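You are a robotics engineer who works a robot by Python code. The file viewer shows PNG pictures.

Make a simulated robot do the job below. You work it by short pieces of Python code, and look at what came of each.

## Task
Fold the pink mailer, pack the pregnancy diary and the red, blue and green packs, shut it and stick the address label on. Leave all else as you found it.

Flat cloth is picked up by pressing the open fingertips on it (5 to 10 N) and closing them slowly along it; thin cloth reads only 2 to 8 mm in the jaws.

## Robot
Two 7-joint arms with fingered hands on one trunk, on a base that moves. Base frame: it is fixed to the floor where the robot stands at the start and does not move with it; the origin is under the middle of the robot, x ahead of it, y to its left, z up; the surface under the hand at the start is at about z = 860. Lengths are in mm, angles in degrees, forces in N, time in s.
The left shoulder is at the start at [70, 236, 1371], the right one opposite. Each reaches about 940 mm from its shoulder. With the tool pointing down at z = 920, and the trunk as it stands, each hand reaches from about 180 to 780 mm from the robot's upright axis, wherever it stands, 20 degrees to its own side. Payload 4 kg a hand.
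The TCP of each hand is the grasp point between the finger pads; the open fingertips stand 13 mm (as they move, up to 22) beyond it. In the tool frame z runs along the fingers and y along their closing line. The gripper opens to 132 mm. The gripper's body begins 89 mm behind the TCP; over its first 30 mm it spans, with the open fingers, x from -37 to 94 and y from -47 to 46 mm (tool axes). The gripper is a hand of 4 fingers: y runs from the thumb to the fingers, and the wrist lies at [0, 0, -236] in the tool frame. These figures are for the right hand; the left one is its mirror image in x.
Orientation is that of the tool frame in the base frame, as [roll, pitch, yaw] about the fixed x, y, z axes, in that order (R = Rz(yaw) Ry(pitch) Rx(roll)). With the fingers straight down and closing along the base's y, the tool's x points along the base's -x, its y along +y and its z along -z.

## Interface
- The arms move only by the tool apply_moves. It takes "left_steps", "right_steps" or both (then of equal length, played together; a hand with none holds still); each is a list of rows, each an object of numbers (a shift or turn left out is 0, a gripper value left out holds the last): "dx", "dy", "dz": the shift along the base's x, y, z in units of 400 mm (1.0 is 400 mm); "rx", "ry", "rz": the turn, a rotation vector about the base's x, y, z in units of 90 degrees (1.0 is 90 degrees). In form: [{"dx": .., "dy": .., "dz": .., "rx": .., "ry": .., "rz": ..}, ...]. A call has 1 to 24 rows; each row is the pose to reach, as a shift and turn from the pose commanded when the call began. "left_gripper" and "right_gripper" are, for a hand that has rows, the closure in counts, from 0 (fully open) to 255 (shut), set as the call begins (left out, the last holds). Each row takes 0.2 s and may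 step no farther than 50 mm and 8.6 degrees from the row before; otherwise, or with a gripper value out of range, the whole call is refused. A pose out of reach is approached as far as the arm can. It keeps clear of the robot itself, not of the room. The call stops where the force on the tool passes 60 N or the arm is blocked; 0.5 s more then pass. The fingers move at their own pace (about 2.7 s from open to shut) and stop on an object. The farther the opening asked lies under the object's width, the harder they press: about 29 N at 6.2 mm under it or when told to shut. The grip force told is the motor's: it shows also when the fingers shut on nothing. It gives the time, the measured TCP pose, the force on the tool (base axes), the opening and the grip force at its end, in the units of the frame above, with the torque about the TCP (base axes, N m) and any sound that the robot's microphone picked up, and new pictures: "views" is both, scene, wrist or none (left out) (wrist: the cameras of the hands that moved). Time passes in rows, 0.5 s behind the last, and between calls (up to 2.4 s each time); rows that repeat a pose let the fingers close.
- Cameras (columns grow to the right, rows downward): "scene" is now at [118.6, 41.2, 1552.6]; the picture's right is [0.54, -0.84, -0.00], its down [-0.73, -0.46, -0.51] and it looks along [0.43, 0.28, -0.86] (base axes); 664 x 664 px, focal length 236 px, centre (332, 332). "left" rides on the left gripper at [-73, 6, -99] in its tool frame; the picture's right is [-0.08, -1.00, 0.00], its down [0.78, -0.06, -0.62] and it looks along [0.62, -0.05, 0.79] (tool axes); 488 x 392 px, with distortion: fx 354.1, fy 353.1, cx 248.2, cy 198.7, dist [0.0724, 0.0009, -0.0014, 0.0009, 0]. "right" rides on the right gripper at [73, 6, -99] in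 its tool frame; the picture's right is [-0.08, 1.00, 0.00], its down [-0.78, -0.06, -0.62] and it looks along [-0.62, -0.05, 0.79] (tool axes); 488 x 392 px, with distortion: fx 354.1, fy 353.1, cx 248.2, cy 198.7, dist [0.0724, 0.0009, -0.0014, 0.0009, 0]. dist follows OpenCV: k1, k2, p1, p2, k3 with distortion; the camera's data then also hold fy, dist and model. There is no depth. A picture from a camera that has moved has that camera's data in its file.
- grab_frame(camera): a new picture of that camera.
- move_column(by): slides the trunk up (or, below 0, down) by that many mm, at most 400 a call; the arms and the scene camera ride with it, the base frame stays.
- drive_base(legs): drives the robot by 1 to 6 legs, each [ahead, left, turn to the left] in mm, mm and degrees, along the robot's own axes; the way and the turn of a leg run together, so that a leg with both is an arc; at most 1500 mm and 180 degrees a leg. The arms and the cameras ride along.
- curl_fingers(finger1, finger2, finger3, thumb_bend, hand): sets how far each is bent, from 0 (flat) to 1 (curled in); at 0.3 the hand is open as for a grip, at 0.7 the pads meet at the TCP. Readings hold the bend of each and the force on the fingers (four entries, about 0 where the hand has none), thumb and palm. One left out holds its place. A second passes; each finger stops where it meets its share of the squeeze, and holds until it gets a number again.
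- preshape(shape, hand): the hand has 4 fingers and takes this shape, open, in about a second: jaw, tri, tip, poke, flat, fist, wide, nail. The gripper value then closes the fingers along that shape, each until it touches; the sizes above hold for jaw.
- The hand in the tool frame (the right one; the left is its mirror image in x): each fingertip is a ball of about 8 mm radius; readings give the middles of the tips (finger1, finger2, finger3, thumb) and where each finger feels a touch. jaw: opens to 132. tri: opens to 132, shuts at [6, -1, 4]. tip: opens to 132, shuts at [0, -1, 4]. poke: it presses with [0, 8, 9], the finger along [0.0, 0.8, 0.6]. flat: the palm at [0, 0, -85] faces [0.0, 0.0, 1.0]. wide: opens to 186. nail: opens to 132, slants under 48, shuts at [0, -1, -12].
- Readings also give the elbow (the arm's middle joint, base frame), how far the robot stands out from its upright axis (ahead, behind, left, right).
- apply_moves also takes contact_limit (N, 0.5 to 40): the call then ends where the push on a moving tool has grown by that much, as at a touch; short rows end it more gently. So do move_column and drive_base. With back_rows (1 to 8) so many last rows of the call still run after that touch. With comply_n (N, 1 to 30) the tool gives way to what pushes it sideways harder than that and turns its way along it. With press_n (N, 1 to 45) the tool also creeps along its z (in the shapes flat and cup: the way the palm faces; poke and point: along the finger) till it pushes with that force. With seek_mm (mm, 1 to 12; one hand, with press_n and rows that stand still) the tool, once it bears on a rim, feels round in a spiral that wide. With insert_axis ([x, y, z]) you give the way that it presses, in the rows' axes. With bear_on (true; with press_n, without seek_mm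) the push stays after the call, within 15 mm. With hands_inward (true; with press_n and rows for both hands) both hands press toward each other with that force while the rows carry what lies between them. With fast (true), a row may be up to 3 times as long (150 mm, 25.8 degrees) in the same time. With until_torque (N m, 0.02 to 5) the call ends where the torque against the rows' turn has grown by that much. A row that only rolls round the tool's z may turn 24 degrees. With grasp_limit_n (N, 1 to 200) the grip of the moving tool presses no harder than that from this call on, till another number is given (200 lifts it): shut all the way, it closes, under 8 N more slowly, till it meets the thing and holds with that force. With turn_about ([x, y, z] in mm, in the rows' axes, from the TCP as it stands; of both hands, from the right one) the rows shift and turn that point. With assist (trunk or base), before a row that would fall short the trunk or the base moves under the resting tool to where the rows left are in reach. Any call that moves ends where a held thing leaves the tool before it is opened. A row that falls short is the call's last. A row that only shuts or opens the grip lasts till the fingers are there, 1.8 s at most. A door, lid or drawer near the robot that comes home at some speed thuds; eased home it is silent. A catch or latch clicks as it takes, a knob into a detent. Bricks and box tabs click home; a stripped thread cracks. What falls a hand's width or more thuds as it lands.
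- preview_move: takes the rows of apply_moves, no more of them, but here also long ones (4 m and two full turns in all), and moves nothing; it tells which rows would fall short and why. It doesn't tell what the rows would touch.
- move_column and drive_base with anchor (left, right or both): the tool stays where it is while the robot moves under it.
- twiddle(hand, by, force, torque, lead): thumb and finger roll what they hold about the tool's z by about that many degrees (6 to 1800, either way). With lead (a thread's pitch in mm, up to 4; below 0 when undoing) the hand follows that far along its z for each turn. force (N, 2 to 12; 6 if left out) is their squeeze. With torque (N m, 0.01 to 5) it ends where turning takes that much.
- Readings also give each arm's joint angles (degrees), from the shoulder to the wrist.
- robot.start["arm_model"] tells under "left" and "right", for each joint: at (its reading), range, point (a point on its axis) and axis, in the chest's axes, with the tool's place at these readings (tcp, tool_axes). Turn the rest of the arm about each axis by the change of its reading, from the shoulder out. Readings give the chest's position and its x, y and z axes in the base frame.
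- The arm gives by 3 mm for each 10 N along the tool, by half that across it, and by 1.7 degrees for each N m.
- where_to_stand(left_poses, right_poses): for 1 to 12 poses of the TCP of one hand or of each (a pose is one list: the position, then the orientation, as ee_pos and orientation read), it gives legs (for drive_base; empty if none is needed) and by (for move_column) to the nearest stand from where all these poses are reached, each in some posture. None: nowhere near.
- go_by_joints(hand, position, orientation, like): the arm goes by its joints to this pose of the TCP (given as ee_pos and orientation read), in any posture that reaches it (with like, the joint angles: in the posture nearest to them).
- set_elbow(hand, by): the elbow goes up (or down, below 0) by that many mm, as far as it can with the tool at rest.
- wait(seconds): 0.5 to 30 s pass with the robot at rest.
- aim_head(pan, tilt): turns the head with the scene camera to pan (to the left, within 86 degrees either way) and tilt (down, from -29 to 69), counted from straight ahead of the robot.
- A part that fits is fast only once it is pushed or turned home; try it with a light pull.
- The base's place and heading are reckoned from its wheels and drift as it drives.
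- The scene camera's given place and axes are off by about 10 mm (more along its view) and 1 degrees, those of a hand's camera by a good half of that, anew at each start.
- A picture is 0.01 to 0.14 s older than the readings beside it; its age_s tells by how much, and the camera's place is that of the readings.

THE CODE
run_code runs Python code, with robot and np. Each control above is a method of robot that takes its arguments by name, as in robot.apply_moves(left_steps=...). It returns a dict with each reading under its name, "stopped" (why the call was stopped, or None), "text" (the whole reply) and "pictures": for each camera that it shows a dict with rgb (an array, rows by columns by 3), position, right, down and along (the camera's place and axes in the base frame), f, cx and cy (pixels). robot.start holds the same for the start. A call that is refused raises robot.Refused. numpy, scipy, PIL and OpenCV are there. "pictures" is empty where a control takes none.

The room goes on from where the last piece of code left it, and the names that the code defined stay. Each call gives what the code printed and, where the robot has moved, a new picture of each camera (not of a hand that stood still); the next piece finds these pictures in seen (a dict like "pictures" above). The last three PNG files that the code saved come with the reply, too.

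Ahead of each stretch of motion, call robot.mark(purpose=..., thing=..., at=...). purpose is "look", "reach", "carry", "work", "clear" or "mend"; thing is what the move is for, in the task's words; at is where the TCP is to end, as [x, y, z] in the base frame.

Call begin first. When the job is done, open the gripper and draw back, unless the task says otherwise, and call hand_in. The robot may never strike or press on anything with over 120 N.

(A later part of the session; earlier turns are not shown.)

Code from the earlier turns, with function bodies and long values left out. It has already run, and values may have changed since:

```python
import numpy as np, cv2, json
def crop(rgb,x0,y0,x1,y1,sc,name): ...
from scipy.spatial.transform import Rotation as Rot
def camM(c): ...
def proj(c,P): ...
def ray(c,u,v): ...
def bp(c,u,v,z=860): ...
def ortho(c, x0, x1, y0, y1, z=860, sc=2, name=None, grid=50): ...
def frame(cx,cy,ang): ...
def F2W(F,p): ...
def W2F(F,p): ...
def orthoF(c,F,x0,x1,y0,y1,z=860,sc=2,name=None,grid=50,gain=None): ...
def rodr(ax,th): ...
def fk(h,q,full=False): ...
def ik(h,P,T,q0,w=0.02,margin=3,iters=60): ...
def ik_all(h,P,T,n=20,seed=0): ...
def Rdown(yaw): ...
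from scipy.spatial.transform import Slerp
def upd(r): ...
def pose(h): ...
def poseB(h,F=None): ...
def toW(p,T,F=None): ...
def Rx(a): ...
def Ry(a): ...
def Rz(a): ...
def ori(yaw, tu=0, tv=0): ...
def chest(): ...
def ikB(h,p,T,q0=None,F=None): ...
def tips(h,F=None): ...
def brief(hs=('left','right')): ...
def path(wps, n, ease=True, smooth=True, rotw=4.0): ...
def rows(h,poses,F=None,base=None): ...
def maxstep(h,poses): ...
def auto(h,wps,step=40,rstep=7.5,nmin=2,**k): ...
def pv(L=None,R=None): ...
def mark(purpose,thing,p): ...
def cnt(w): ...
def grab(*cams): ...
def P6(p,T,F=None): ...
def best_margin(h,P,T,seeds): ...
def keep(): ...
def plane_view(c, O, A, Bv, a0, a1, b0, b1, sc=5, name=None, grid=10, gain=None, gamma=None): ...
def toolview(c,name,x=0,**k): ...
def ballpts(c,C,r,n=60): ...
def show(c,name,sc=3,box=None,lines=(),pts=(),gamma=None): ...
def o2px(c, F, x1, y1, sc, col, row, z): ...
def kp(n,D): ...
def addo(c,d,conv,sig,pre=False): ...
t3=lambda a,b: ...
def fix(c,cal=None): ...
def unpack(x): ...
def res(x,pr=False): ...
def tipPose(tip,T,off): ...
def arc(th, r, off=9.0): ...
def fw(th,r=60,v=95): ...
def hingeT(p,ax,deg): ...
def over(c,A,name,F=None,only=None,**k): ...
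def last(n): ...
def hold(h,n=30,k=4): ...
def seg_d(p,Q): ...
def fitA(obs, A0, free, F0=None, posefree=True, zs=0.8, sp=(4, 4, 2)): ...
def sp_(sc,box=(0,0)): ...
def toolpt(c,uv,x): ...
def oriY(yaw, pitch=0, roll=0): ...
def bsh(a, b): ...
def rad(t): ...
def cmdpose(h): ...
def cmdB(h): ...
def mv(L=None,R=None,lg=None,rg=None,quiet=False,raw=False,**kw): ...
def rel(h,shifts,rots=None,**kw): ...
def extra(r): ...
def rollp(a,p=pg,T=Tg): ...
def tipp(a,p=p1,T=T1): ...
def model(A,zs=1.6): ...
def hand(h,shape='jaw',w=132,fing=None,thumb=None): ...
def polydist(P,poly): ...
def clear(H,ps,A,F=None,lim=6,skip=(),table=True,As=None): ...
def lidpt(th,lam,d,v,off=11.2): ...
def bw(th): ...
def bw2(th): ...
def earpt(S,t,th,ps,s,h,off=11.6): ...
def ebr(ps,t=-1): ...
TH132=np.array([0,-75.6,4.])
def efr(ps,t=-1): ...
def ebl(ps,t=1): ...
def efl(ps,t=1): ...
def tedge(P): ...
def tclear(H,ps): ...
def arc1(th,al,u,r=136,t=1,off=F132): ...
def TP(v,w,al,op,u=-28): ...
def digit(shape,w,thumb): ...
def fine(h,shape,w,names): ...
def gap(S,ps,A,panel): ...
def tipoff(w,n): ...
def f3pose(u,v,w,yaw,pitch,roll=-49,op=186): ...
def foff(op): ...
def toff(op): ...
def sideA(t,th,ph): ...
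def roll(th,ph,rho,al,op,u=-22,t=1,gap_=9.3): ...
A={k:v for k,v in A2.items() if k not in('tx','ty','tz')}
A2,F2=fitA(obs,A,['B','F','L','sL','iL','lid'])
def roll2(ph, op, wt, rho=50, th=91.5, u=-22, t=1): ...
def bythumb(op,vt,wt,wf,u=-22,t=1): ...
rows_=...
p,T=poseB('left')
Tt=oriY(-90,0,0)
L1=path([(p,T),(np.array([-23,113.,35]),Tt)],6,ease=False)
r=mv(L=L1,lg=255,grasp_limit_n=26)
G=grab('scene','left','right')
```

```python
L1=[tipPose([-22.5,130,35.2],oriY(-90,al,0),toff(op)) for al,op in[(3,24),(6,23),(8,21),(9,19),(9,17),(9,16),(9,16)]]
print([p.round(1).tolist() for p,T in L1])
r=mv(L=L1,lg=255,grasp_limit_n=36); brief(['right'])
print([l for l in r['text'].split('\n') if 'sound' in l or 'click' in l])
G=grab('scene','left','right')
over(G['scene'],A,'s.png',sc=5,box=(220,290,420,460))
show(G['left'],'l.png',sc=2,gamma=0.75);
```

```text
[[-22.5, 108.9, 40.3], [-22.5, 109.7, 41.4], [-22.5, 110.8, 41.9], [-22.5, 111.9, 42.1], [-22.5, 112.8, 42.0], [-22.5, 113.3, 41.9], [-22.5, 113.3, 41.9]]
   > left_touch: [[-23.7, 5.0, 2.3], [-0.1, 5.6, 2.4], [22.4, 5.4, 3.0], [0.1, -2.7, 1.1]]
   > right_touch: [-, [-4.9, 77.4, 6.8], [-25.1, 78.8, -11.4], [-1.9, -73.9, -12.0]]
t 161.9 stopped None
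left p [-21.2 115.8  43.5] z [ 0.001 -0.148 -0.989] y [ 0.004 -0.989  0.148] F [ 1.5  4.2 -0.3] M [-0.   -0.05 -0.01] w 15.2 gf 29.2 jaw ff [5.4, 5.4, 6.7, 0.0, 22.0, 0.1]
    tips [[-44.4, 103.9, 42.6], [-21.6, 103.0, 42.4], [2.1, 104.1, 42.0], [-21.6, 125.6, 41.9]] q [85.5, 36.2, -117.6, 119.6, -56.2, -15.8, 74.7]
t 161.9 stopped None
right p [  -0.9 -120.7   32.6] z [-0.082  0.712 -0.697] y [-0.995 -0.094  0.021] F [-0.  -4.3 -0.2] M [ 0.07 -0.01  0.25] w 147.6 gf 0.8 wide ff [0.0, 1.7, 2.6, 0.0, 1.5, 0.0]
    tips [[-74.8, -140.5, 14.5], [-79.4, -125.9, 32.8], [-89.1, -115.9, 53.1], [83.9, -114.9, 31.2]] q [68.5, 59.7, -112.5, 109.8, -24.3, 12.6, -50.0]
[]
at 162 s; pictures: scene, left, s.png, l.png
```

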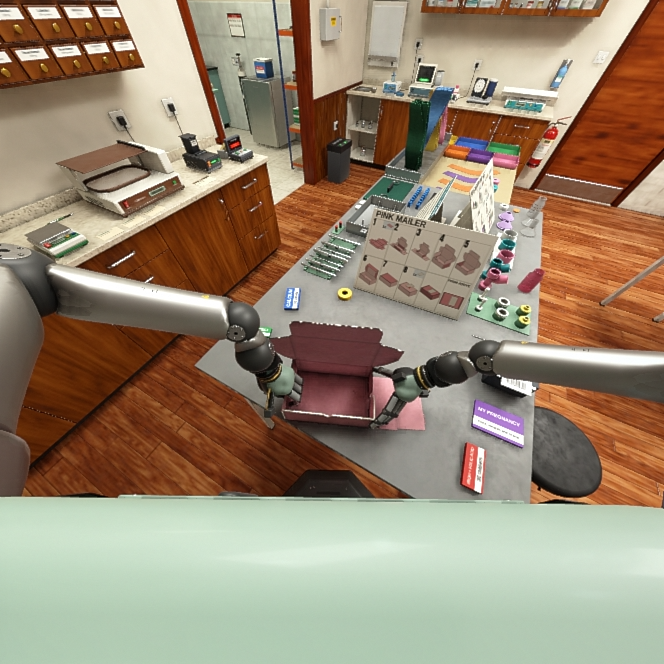

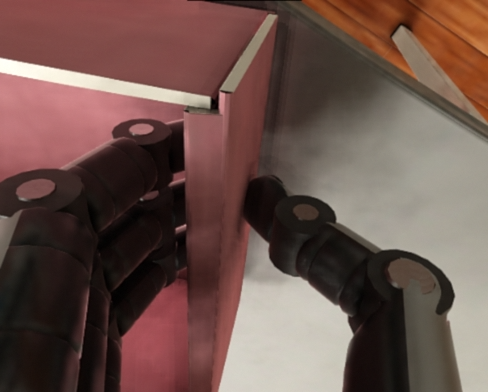

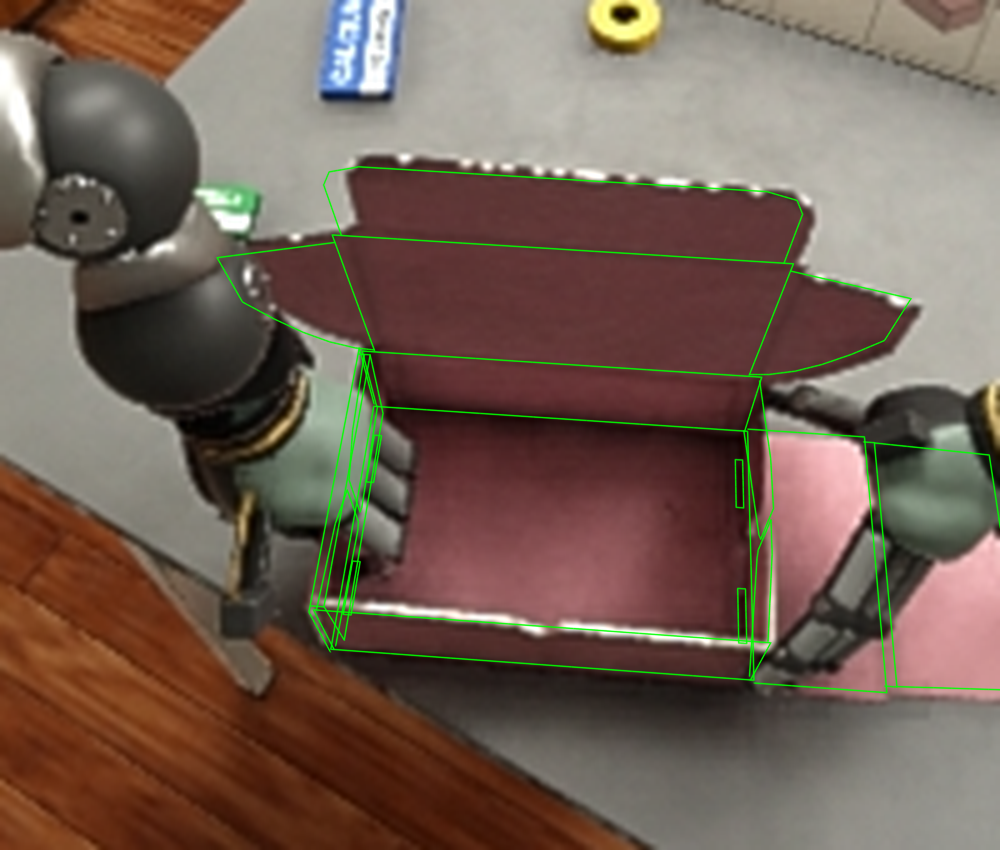

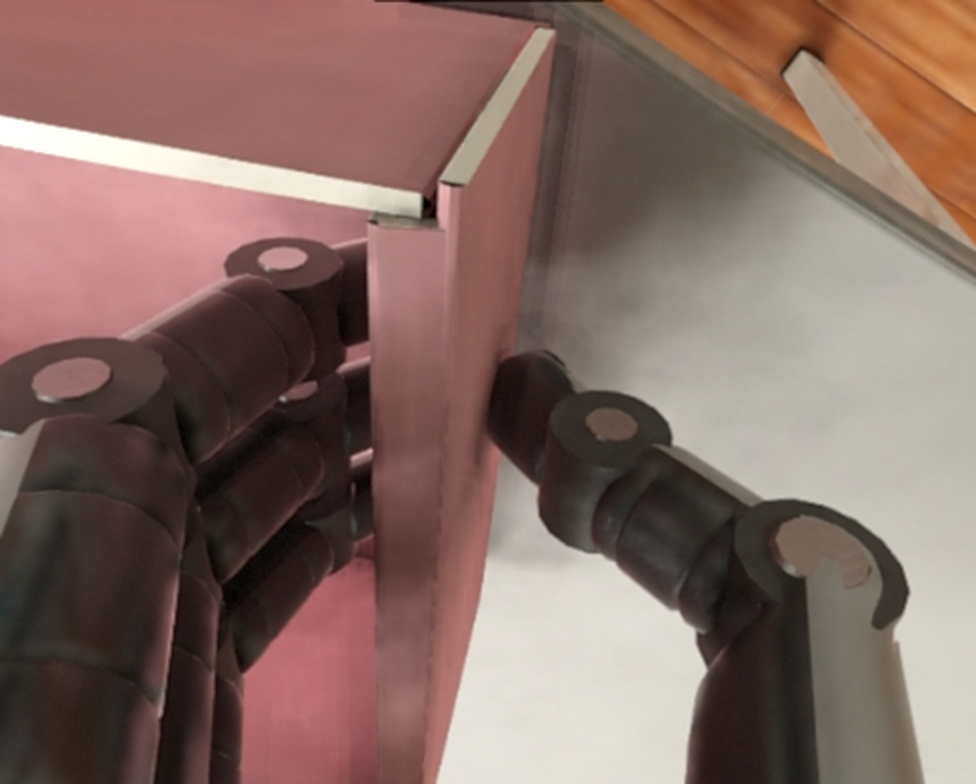

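```python
L1=[(np.array([-21.5,v,w]),oriY(-90,al,0)) for v,w,al in[(117,39,5),(117.5,35,0),(117.5,31.5,-4),(117.5,29,-8),(117.5,28,-9),(117.5,28,-9)]]
r=mv(L=L1); brief(['right'])
print(r['text'][:200]); print([k for k in r if 'sound' in k or 'heard' in k])
G=grab('scene','left','right')
over(G['scene'],A,'s.png',sc=5,box=(220,290,420,460))
show(G['left'],'l.png',sc=2,gamma=0.7);
```

```text
> left_touch: [[-22.9, 4.9, 2.7], [-0.3, 5.0, 3.2], [22.7, 4.2, 3.1], [0.1, -5.2, 0.5]]
   > right_touch: [-, [-5.0, 77.3, 7.3], [-25.0, 78.6, -9.2], [-1.0, -73.6, -11.5]]
   > heard: click, click
t 163.2 stopped None
left p [-22.4 115.8  34.5] z [ 0.005  0.149 -0.989] y [-0.01  -0.989 -0.15 ] F [-3.   3.3 20.9] M [-0.12 -0.02 -0.03] w 15.4 gf 28.7 jaw ff [7.7, 7.6, 8.9, 0.1, 28.1, 0.1]
    tips [[-44.9, 106.8, 30.9], [-22.5, 106.2, 30.9], [1.5, 106.0, 30.2], [-22.3, 126.8, 35.4]] q [86.1, 18.2, -119.5, 112.7, -71.2, -15.1, 90.3]
t 163.2 stopped None
right p [  -1.  -119.7   31.5] z [-0.081  0.713 -0.697] y [-0.995 -0.095  0.018] F [ 0.9 -2.5 -0.9] M [ 0.07 -0.08  0.24] w 147.5 gf 0.7 wide ff [0.0, 1.4, 2.0, 0.2, 1.6, 0.1]
    tips [[-74.9, -139.6, 13.2], [-78.1, -125.4, 32.2], [-89.3, -115.0, 51.7], [83.7, -113.8, 30.3]] q [68.1, 59.2, -112.5, 109.2, -23.9, 12.5, -50.1]
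t: 163.2
left_ee_pos: [168.8, 399.4, 895.5]
left_orientation: [-171.4, -0.2, 37.4]
left_ft_force: [-4.4, 0.8, 20.9]
left_moment: [-0.08, -0.09, -0.03]
left_grip_width: 15.4
left_grip_force: 28.7
left_
['heard']
at 163 s; pictures: scene, left, s.png, l.png
```

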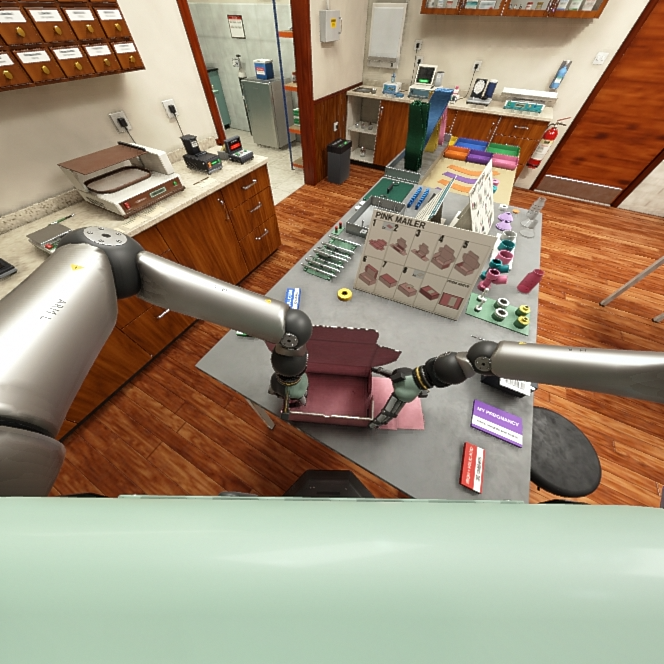

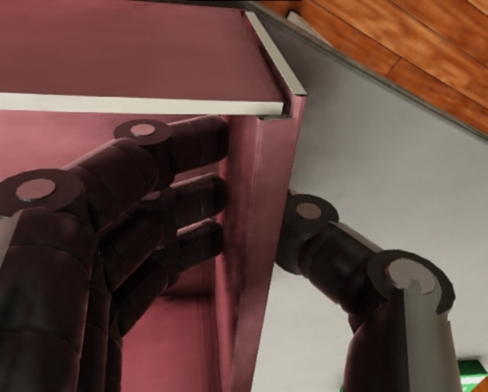

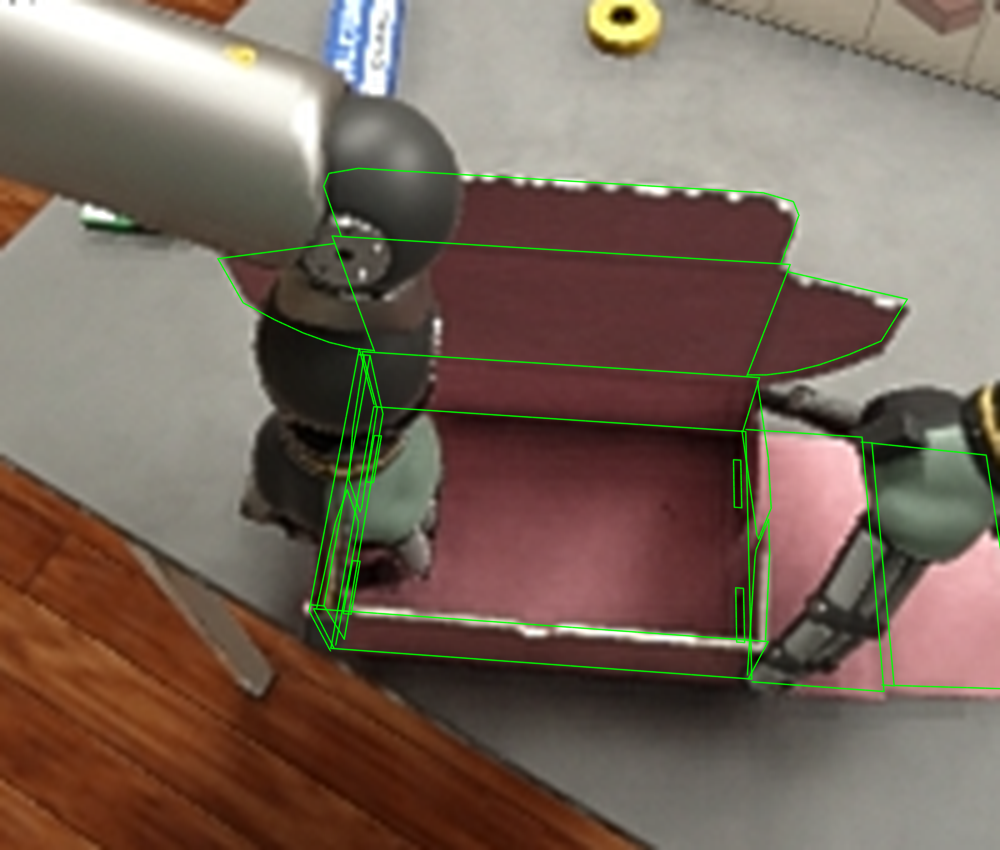

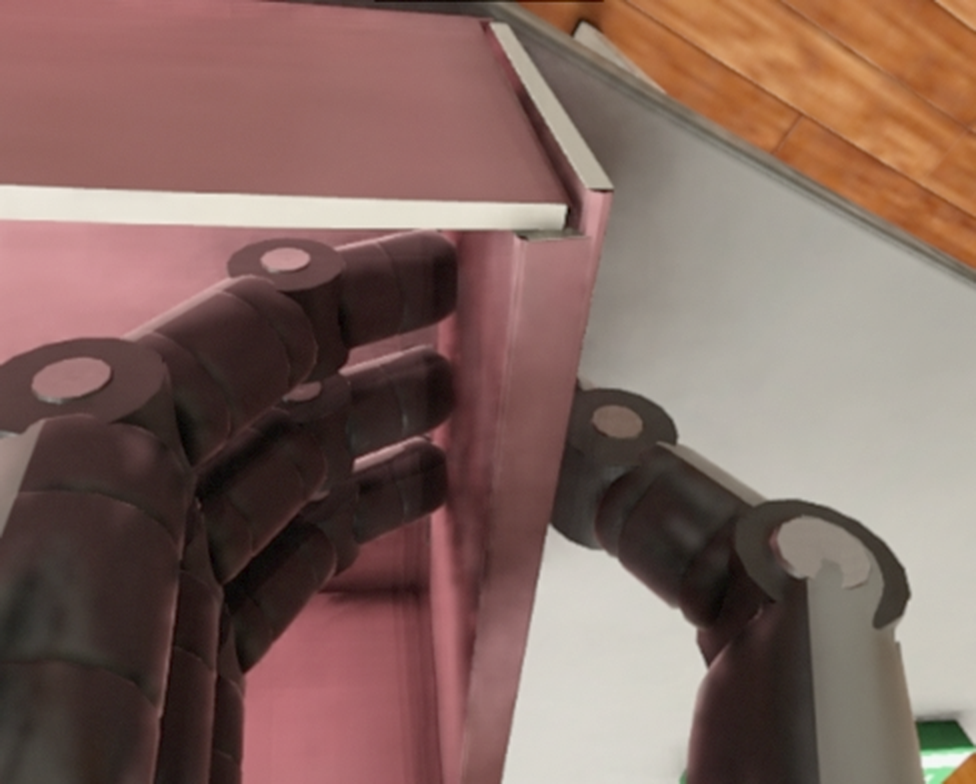

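```python
p,T=cmdB('right')
Rp=[(p+[0,-2,1],T),(p+[0,-10,5],T),(p+[0,-26,14],T),(p+[0,-42,24],T)]
clear(hand('right','wide',186),Rp,dict(A,B=82,F=82),lim=8); clear(hand('right','jaw',132),Rp[-1:],dict(A,B=82,F=82),lim=15)
mark('clear','front and back walls of mailer',Rp[-1][0])
r=mv(R=Rp,rg=0,grasp_limit_n=200)
r=upd(robot.preshape(shape='jaw',hand='right')); brief()
G=grab('scene','right')
A.update(B=82,F=82)
over(G['scene'],A,'s.png',sc=5,box=(240,290,440,460))
over(G['right'],A,'r.png',sc=2);
```

```text
0 [-1.0, -121.0, 33.0] ['F:f3d 2', 'eFR:f3d 3', 'B:thd 3', 'eBR:thd 4']
1 [-1.0, -129.0, 37.0] ['B:thd 8']
2 [-1.0, -145.0, 46.0] []
3 [-1.0, -161.0, 56.0] []
0 [-1.0, -161.0, 56.0] []
   > left_touch: [[-23.1, 5.3, 2.8], [0.0, 4.7, 2.7], [23.1, 4.3, 2.6], [0.0, -5.5, 0.1]]
t 165.1 stopped None
right p [   0.9 -160.5   54.8] z [-0.078  0.712 -0.698] y [-0.996 -0.089  0.021] F [-0.4 -0.1 -0.9] M [0.04 0.04 0.03] w 185.3 gf 0.1 wide ff [0.0, 0.0, 0.0, 0.0, 0.0, 0.0]
    tips [[-99.2, -195.1, 49.4], [-100.3, -179.4, 66.1], [-99.0, -162.3, 81.4], [103.7, -162.7, 63.5]] q [71.0, 66.0, -112.0, 111.2, -27.7, 16.6, -52.1]
t 166.0 stopped None
left p [-22.4 115.8  34.4] z [ 0.005  0.149 -0.989] y [-0.01  -0.989 -0.15 ] F [-3.   3.9 19.9] M [-0.14 -0.04 -0.04] w 15.4 gf 29.1 jaw ff [7.7, 7.7, 8.9, 0.1, 27.8, 0.0]
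    tips [[-44.9, 106.8, 30.8], [-22.5, 106.2, 30.8], [1.5, 106.0, 30.1], [-22.3, 126.8, 35.3]] q [86.1, 18.2, -119.5, 112.7, -71.3, -15.1, 90.3]
right p [   0.9 -160.5   54.7] z [-0.078  0.712 -0.698] y [-0.996 -0.089  0.021] F [ 0.2  0.5 -0.2] M [-0.01 -0.02 -0.01] w 131.8 gf 0.1 jaw ff [0.1, 0.0, 0.1, 0.1, 0.0, 0.0]
    tips [[-72.9, -179.4, 35.9], [-73.6, -164.1, 52.5], [-75.2, -148.1, 68.7], [77.7, -151.0, 50.7]] q [70.9, 66.0, -112.0, 111.2, -27.7, 16.6, -52.1]
at 166 s; pictures: scene, right, s.png, r.png
```

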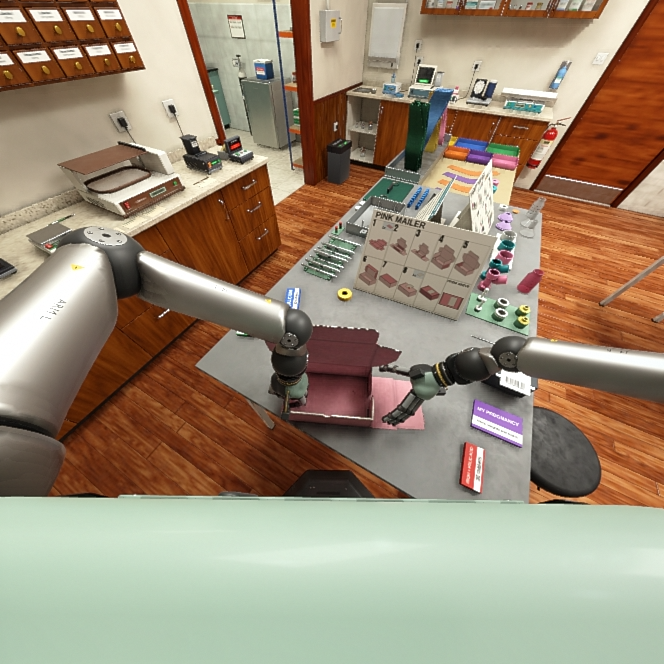

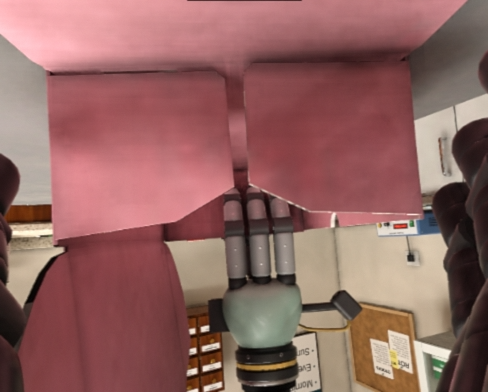

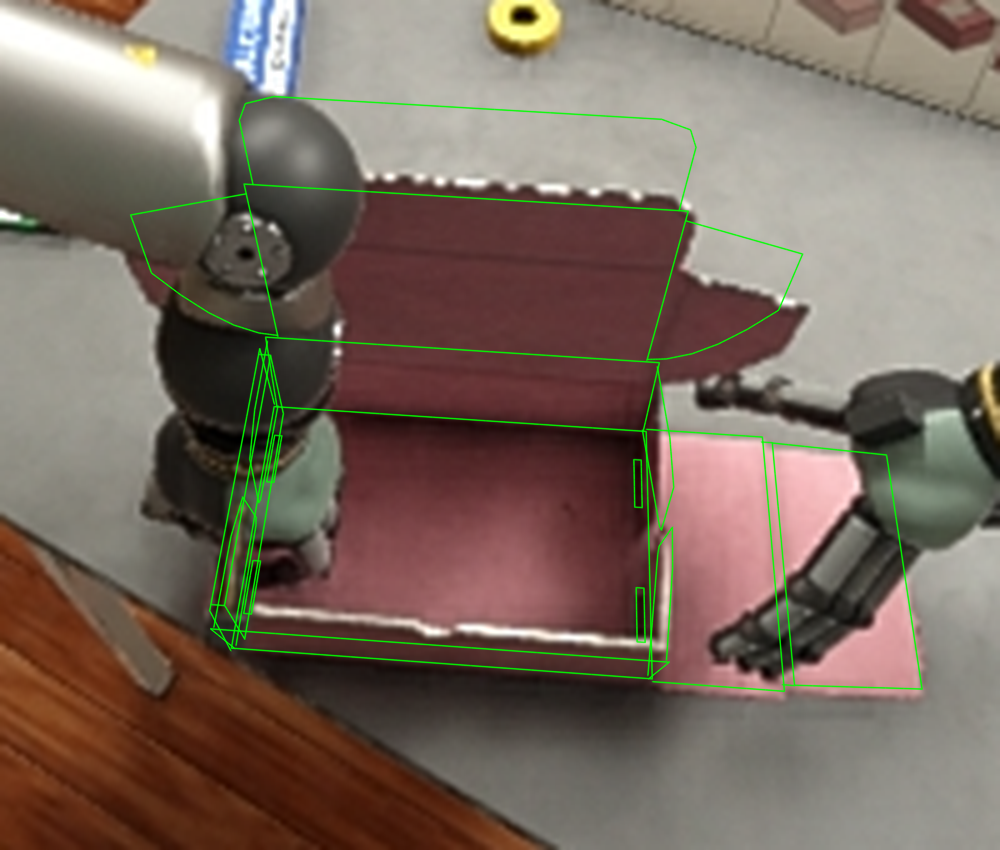

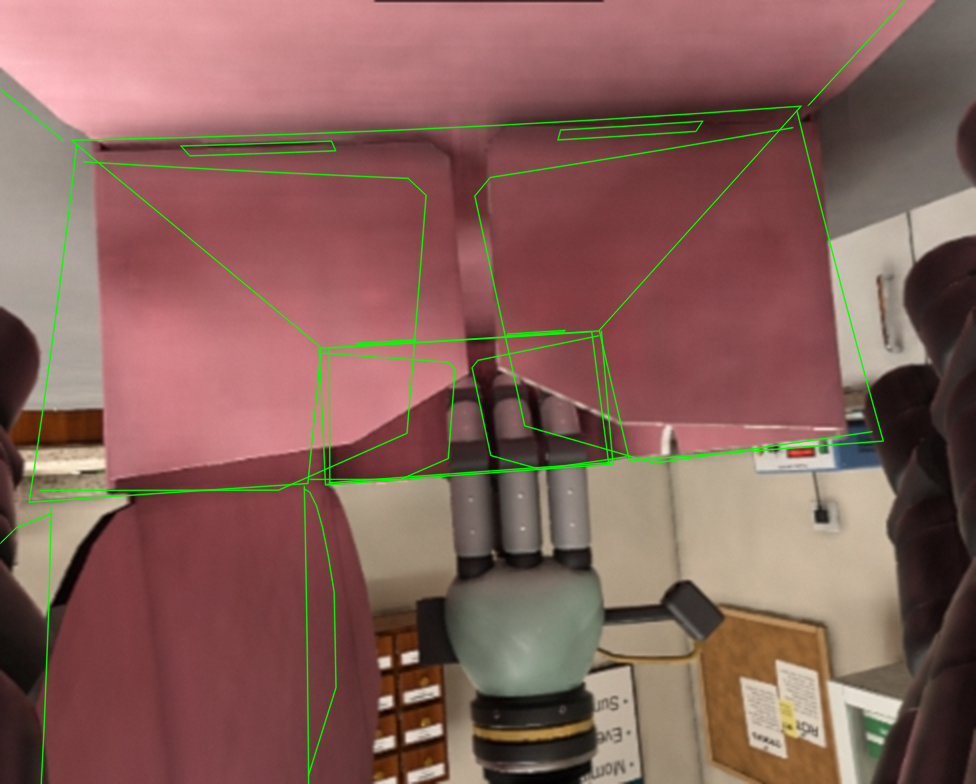

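```python
L1=[(np.array([-22.4,116.5,w]),oriY(-90,al,0)) for w,al in[(33,-7),(35,-4),(41,-1),(48,0),(50,0)]]
mark('reach','left side wall of mailer',L1[-1][0])
r=mv(L=L1,lg=cnt(24))
G=grab('scene','left','right')
over(G['scene'],A,'s.png',sc=5,box=(240,290,440,460))
over(G['left'],A,'l.png',sc=2,gamma=0.7)
over(G['right'],A,'r.png',sc=2);
```

```text
t 168.0 stopped None
left p [-23.5 118.6  50.6] z [-0.004  0.003 -1.   ] y [ 0.004 -1.    -0.003] F [-0.5  1.3  0.4] M [-0.02 -0.01  0.02] w 23.0 gf 0.0 jaw ff [0.0, 0.0, 0.1, 0.1, 0.1, 0.1]
    tips [[-45.6, 100.0, 45.3], [-24.0, 100.0, 45.8], [-0.9, 100.5, 45.0], [-23.6, 139.8, 46.7]] q [87.2, 27.7, -117.5, 118.3, -65.5, -15.5, 84.9]
at 168 s; pictures: scene, left, s.png, l.png, r.png
```

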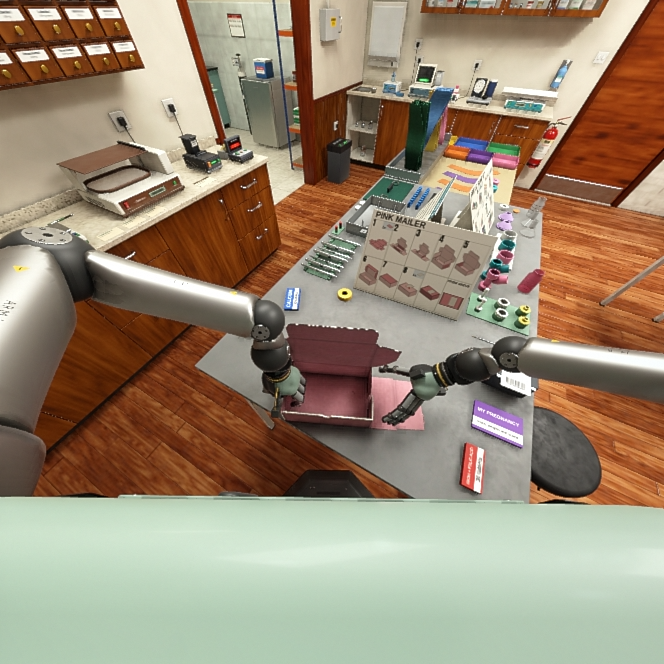

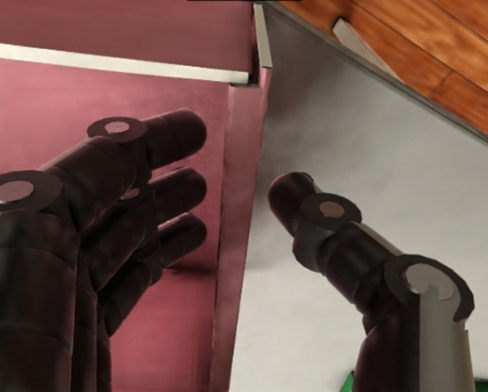

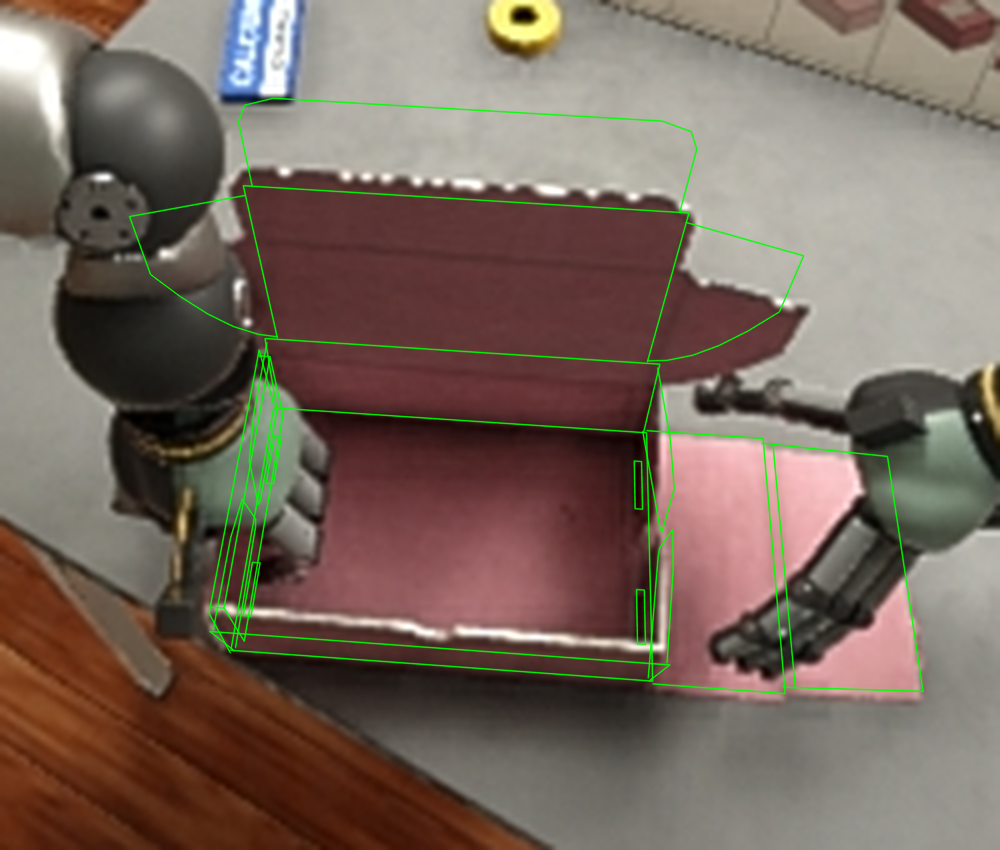

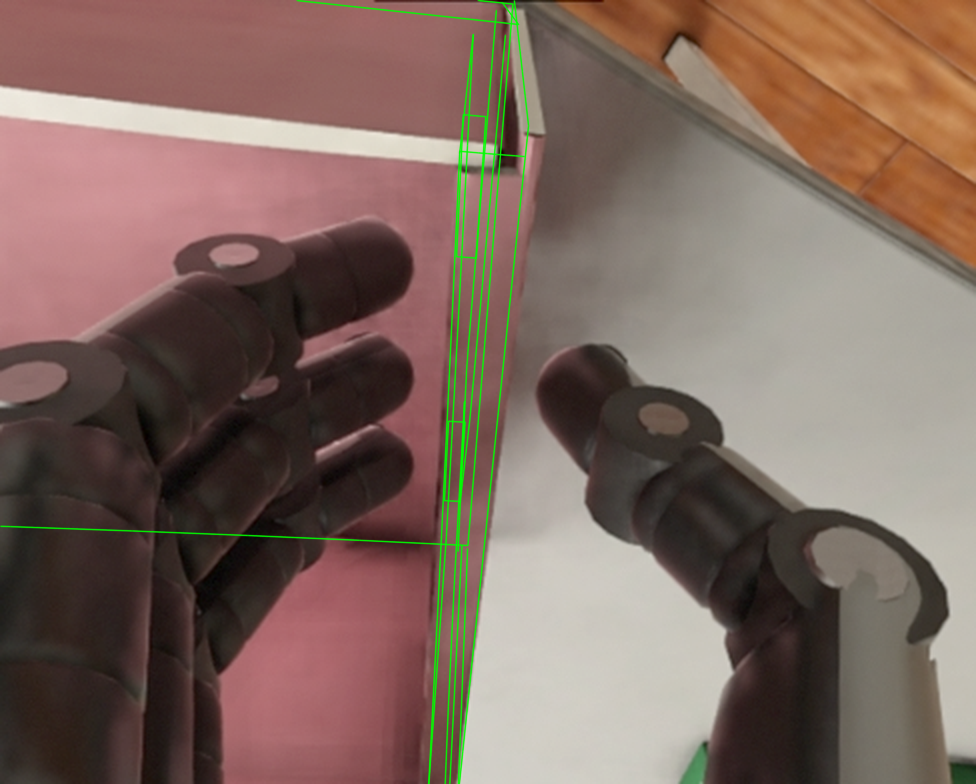

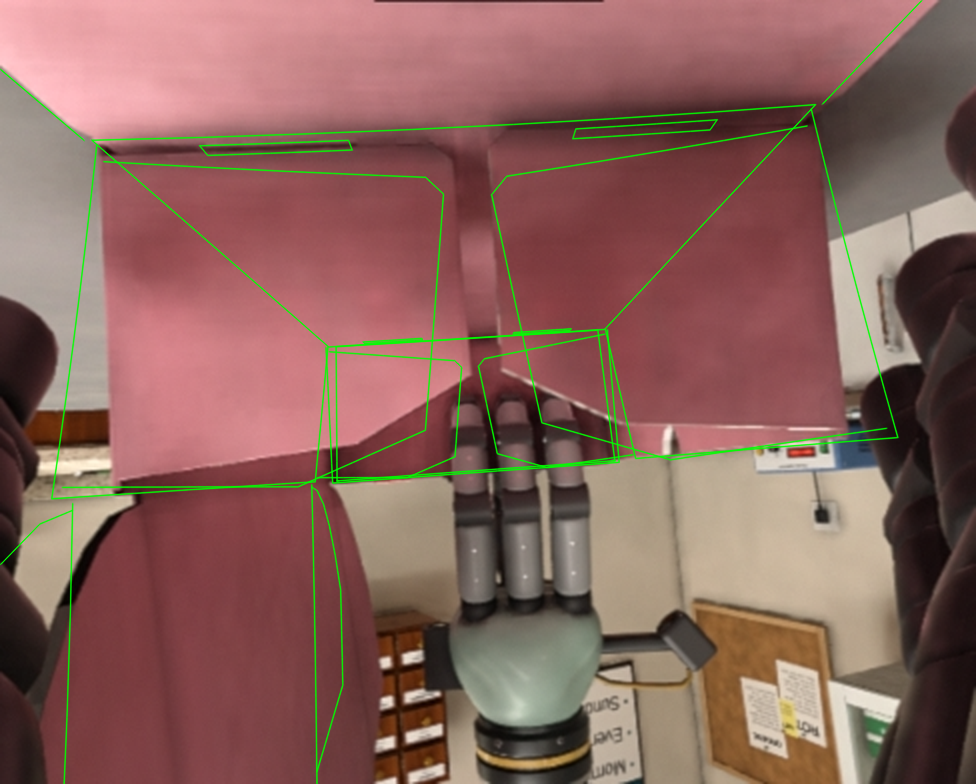

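```python
A.update(B=90,F=90,lid=7.5)
Tq=oriY(180,0,-44)
def thp(u,v,w,T=Tq): return tipPose([u,v,w],T,TH132)
wp=[cmdB('right'),thp(46,-152,78),thp(32,-132,140),thp(42,-97,182),thp(66,-93,184),thp(94,-93,181)]
Rp=path(wp,11,ease=True); print(maxstep('right',Rp))
clear(hand('right','jaw',132),Rp,A,As=[A]*7+[dict(A,lid=x) for x in(5,-3,-11,-15)],lim=8)
Lq=(np.array([-22.5,116.7,48]),oriY(-90,0,0))
pv(R=Rp)
mark('work','push lid of mailer back',Rp[-1][0])
r=mv(L=[Lq]*11,R=Rp,lg=255,grasp_limit_n=200)
G=grab('scene','left','right')
over(G['scene'],dict(A,lid=-15),'s.png',sc=5,box=(240,280,440,460));
```

```text
(np.float64(29.714485019038378), np.float64(2.6832910014158706))
0 [-3.0, -160.0, 57.0] []
1 [-17.0, -158.0, 67.0] []
2 [-31.0, -154.0, 84.0] []
3 [-38.0, -148.0, 107.0] []
4 [-43.0, -140.0, 132.0] []
5 [-43.0, -128.0, 154.0] []
6 [-39.0, -109.0, 177.0] []
7 [-29.0, -98.0, 186.0] []
8 [-2.0, -96.0, 187.0] ['lid:thtip -2', 'dR:thd 5']
9 [13.0, -96.0, 185.0] ['lid:thtip -2', 'dR:thd 5']
10 [18.0, -96.0, 184.0] ['lid:thtip -0', 'dR:thd 8']
every row is in reach
right fingertips at the last pose, as now bent (base frame): [[280.0, 201.0, 1027.0], [270.0, 214.0, 1043.0], [259.0, 227.0, 1059.0], [387.0, 306.0, 1044.0]]
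   > left_touch: [[-22.9, 4.1, 5.0], [0.5, 3.7, 5.4], [23.5, 3.8, 5.9], [0.3, -4.4, 2.5]]
   > right_touch: [-, -, -, [6.0, -84.4, 11.8]]
t 170.7 stopped None
left p [-21.1 118.   48.6] z [-0.003 -0.007 -1.   ] y [ 0.009 -1.     0.007] F [ 1.  -0.5  1.2] M [-0.05  0.04  0.1 ] w 5.4 gf 29.0 jaw ff [10.6, 9.0, 8.3, 0.1, 27.0, 0.0]
    tips [[-43.3, 108.1, 44.1], [-21.2, 108.1, 44.1], [2.1, 108.5, 44.4], [-20.8, 128.8, 44.9]] q [87.1, 28.2, -117.3, 118.2, -65.0, -15.3, 84.3]
right p [ 17.2 -95.9 186.3] z [-0.004  0.696 -0.718] y [-1.    -0.005 -0.   ] F [-1.6  1.2  0.8] M [-0.01 -0.01  0.06] w 131.9 gf 0.0 jaw ff [0.1, 0.0, 0.0, 0.0, 1.2, 0.1]
    tips [[-56.1, -109.0, 166.3], [-56.6, -92.9, 183.0], [-56.8, -76.6, 198.9], [92.2, -92.7, 183.2]] q [83.6, 66.3, -102.9, 128.3, -37.7, 7.5, -28.6]
at 171 s; pictures: scene, right, left, s.png
```

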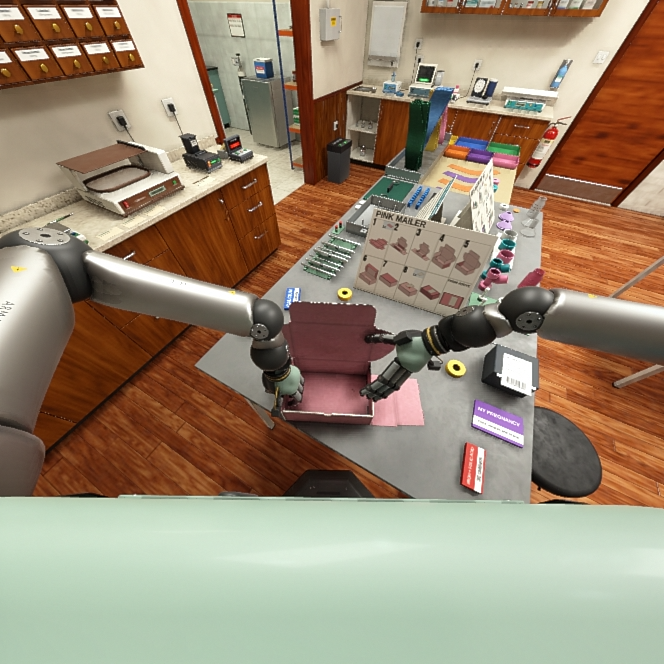

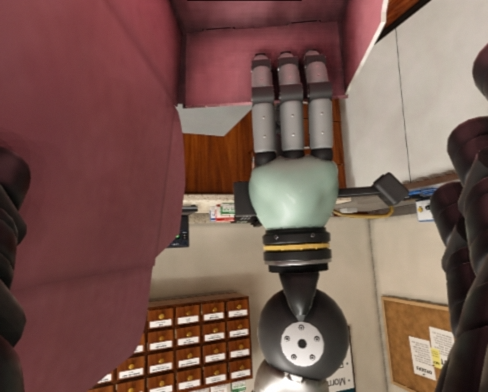

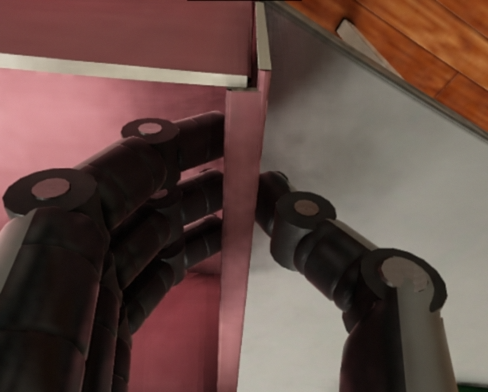

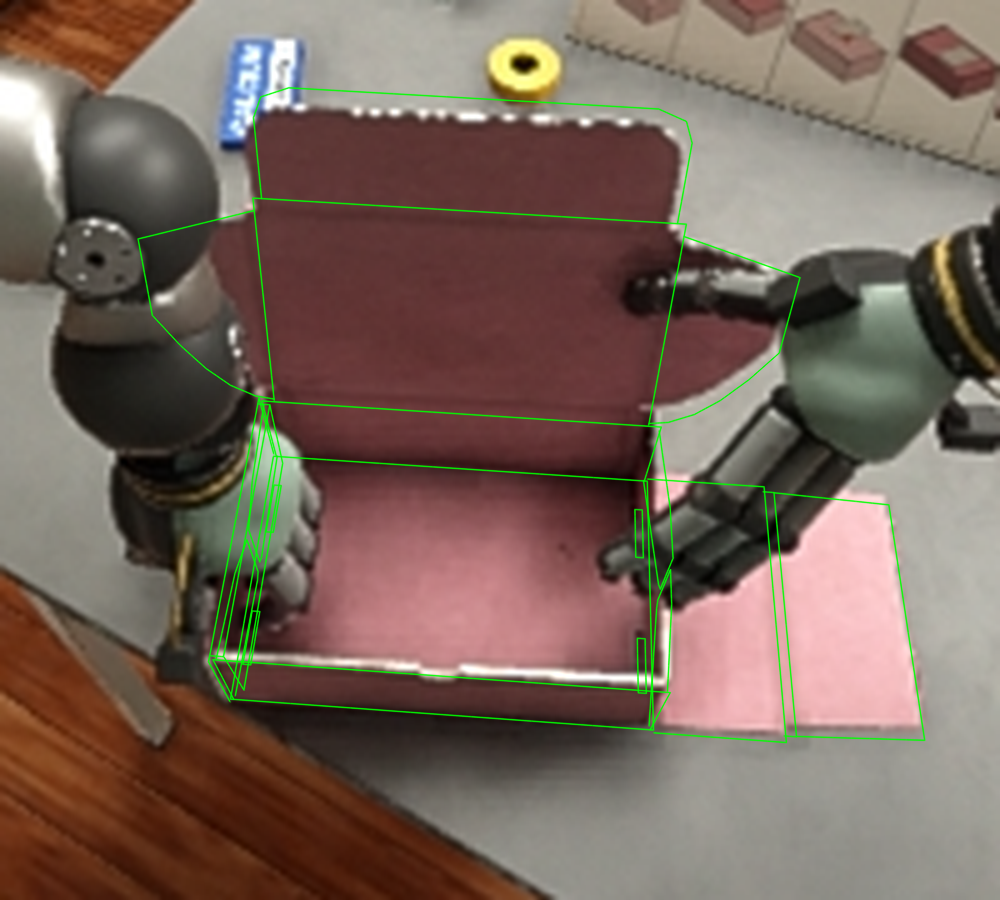

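```python
p,T=cmdB('right')
Rend=(np.array([8,-322,72.]),oriY(90,50,0))
Ts=Slerp([0,1],Rot.from_matrix([T,Rend[1]]))
wp=[(p+[24,0,-3],T),(np.array([12,-125,186.]),Ts(0.13).as_matrix()),(np.array([4,-215,172.]),Ts(0.5).as_matrix()),(np.array([6,-300,122.]),Ts(0.85).as_matrix()),Rend]
Rp=[(p+[13,0,-1],T),wp[0]]+path(wp,14,ease=False); print(maxstep('right',Rp))
Rp+= [Rend]*2
pl,Tl=cmdB('left')
Lend=(np.array([9,131,53.]),oriY(-90,17,0))
Lp=[(pl,Tl)]*10+path([(pl,Tl),(np.array([-8,124,53.]),oriY(-90,8,0)),Lend],8,ease=True)
clear(hand('right','jaw',70),Rp[2:],dict(A,lid=-3),lim=15)
pv(L=Lp,R=Rp)
mark('reach','right side wall of mailer',Rend[0])
r=mv(L=Lp,R=Rp,rg=cnt(60))
G=grab('scene','left','right')
show(G['scene'],'s.png',sc=4,box=(230,270,480,470)); show(G['right'],'r.png',sc=2);
```

```text
(np.float64(28.483267320301703), np.float64(6.462197029126859))
0 [21.0, -112.0, 185.0] ['lid:thd 6', 'dR:thm -2']
1 [11.0, -128.0, 186.0] ['dR:thm 8']
2 [9.0, -145.0, 185.0] ['dR:thm 13']
3 [7.0, -162.0, 183.0] []
4 [5.0, -180.0, 180.0] []
5 [4.0, -198.0, 176.0] []
6 [4.0, -215.0, 172.0] []
7 [4.0, -233.0, 166.0] []
8 [4.0, -252.0, 158.0] []
9 [5.0, -271.0, 147.0] []
10 [5.0, -287.0, 135.0] []
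11 [6.0, -301.0, 120.0] []
12 [7.0, -313.0, 99.0] []
13 [8.0, -322.0, 72.0] []
14 [8.0, -322.0, 72.0] []
15 [8.0, -322.0, 72.0] []
every row is in reach
left fingertips at the last pose, as now bent (base frame): [[173.0, 407.0, 911.0], [191.0, 421.0, 911.0], [209.0, 435.0, 911.0], [179.0, 438.0, 907.0]]
right fingertips at the last pose, as now bent (base frame): [[412.0, 100.0, 985.0], [430.0, 114.0, 985.0], [448.0, 128.0, 985.0], [490.0, 38.0, 872.0]]
   > left_touch: [[-23.1, 4.7, 3.8], [0.4, 4.3, 3.6], [23.4, 6.6, 3.8], [0.3, -4.1, 3.8]]
t 175.5 stopped None
left p [  8.8 131.   52.3] z [-0.001 -0.287 -0.958] y [-0.003 -0.958  0.287] F [-0.1  0.3 -0.9] M [0.09 0.03 0.02] w 5.9 gf 28.9 jaw ff [10.2, 10.1, 9.8, 0.0, 30.1, 0.0]
    tips [[-13.4, 120.5, 50.7], [9.2, 118.7, 50.5], [31.5, 117.7, 50.3], [8.8, 139.7, 47.3]] q [85.8, 44.6, -116.8, 116.3, -48.7, -8.2, 62.1]
right p [   8.6 -321.1   71.9] z [-0.004  0.764 -0.645] y [-0.001  0.645  0.764] F [ 0.5 -1.3 -0.4] M [-0.04  0.02  0.  ] w 60.7 gf 0.1 jaw ff [0.0, 0.0, 0.0, 0.1, 0.0, 0.0]
    tips [[-14.6, -292.7, 97.8], [9.0, -292.1, 97.8], [32.2, -292.8, 97.6], [8.3, -343.7, 38.8]] q [71.4, 81.9, -110.7, 100.1, -33.5, 37.9, 23.7]
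at 176 s; pictures: scene, right, left, s.png, r.png
```

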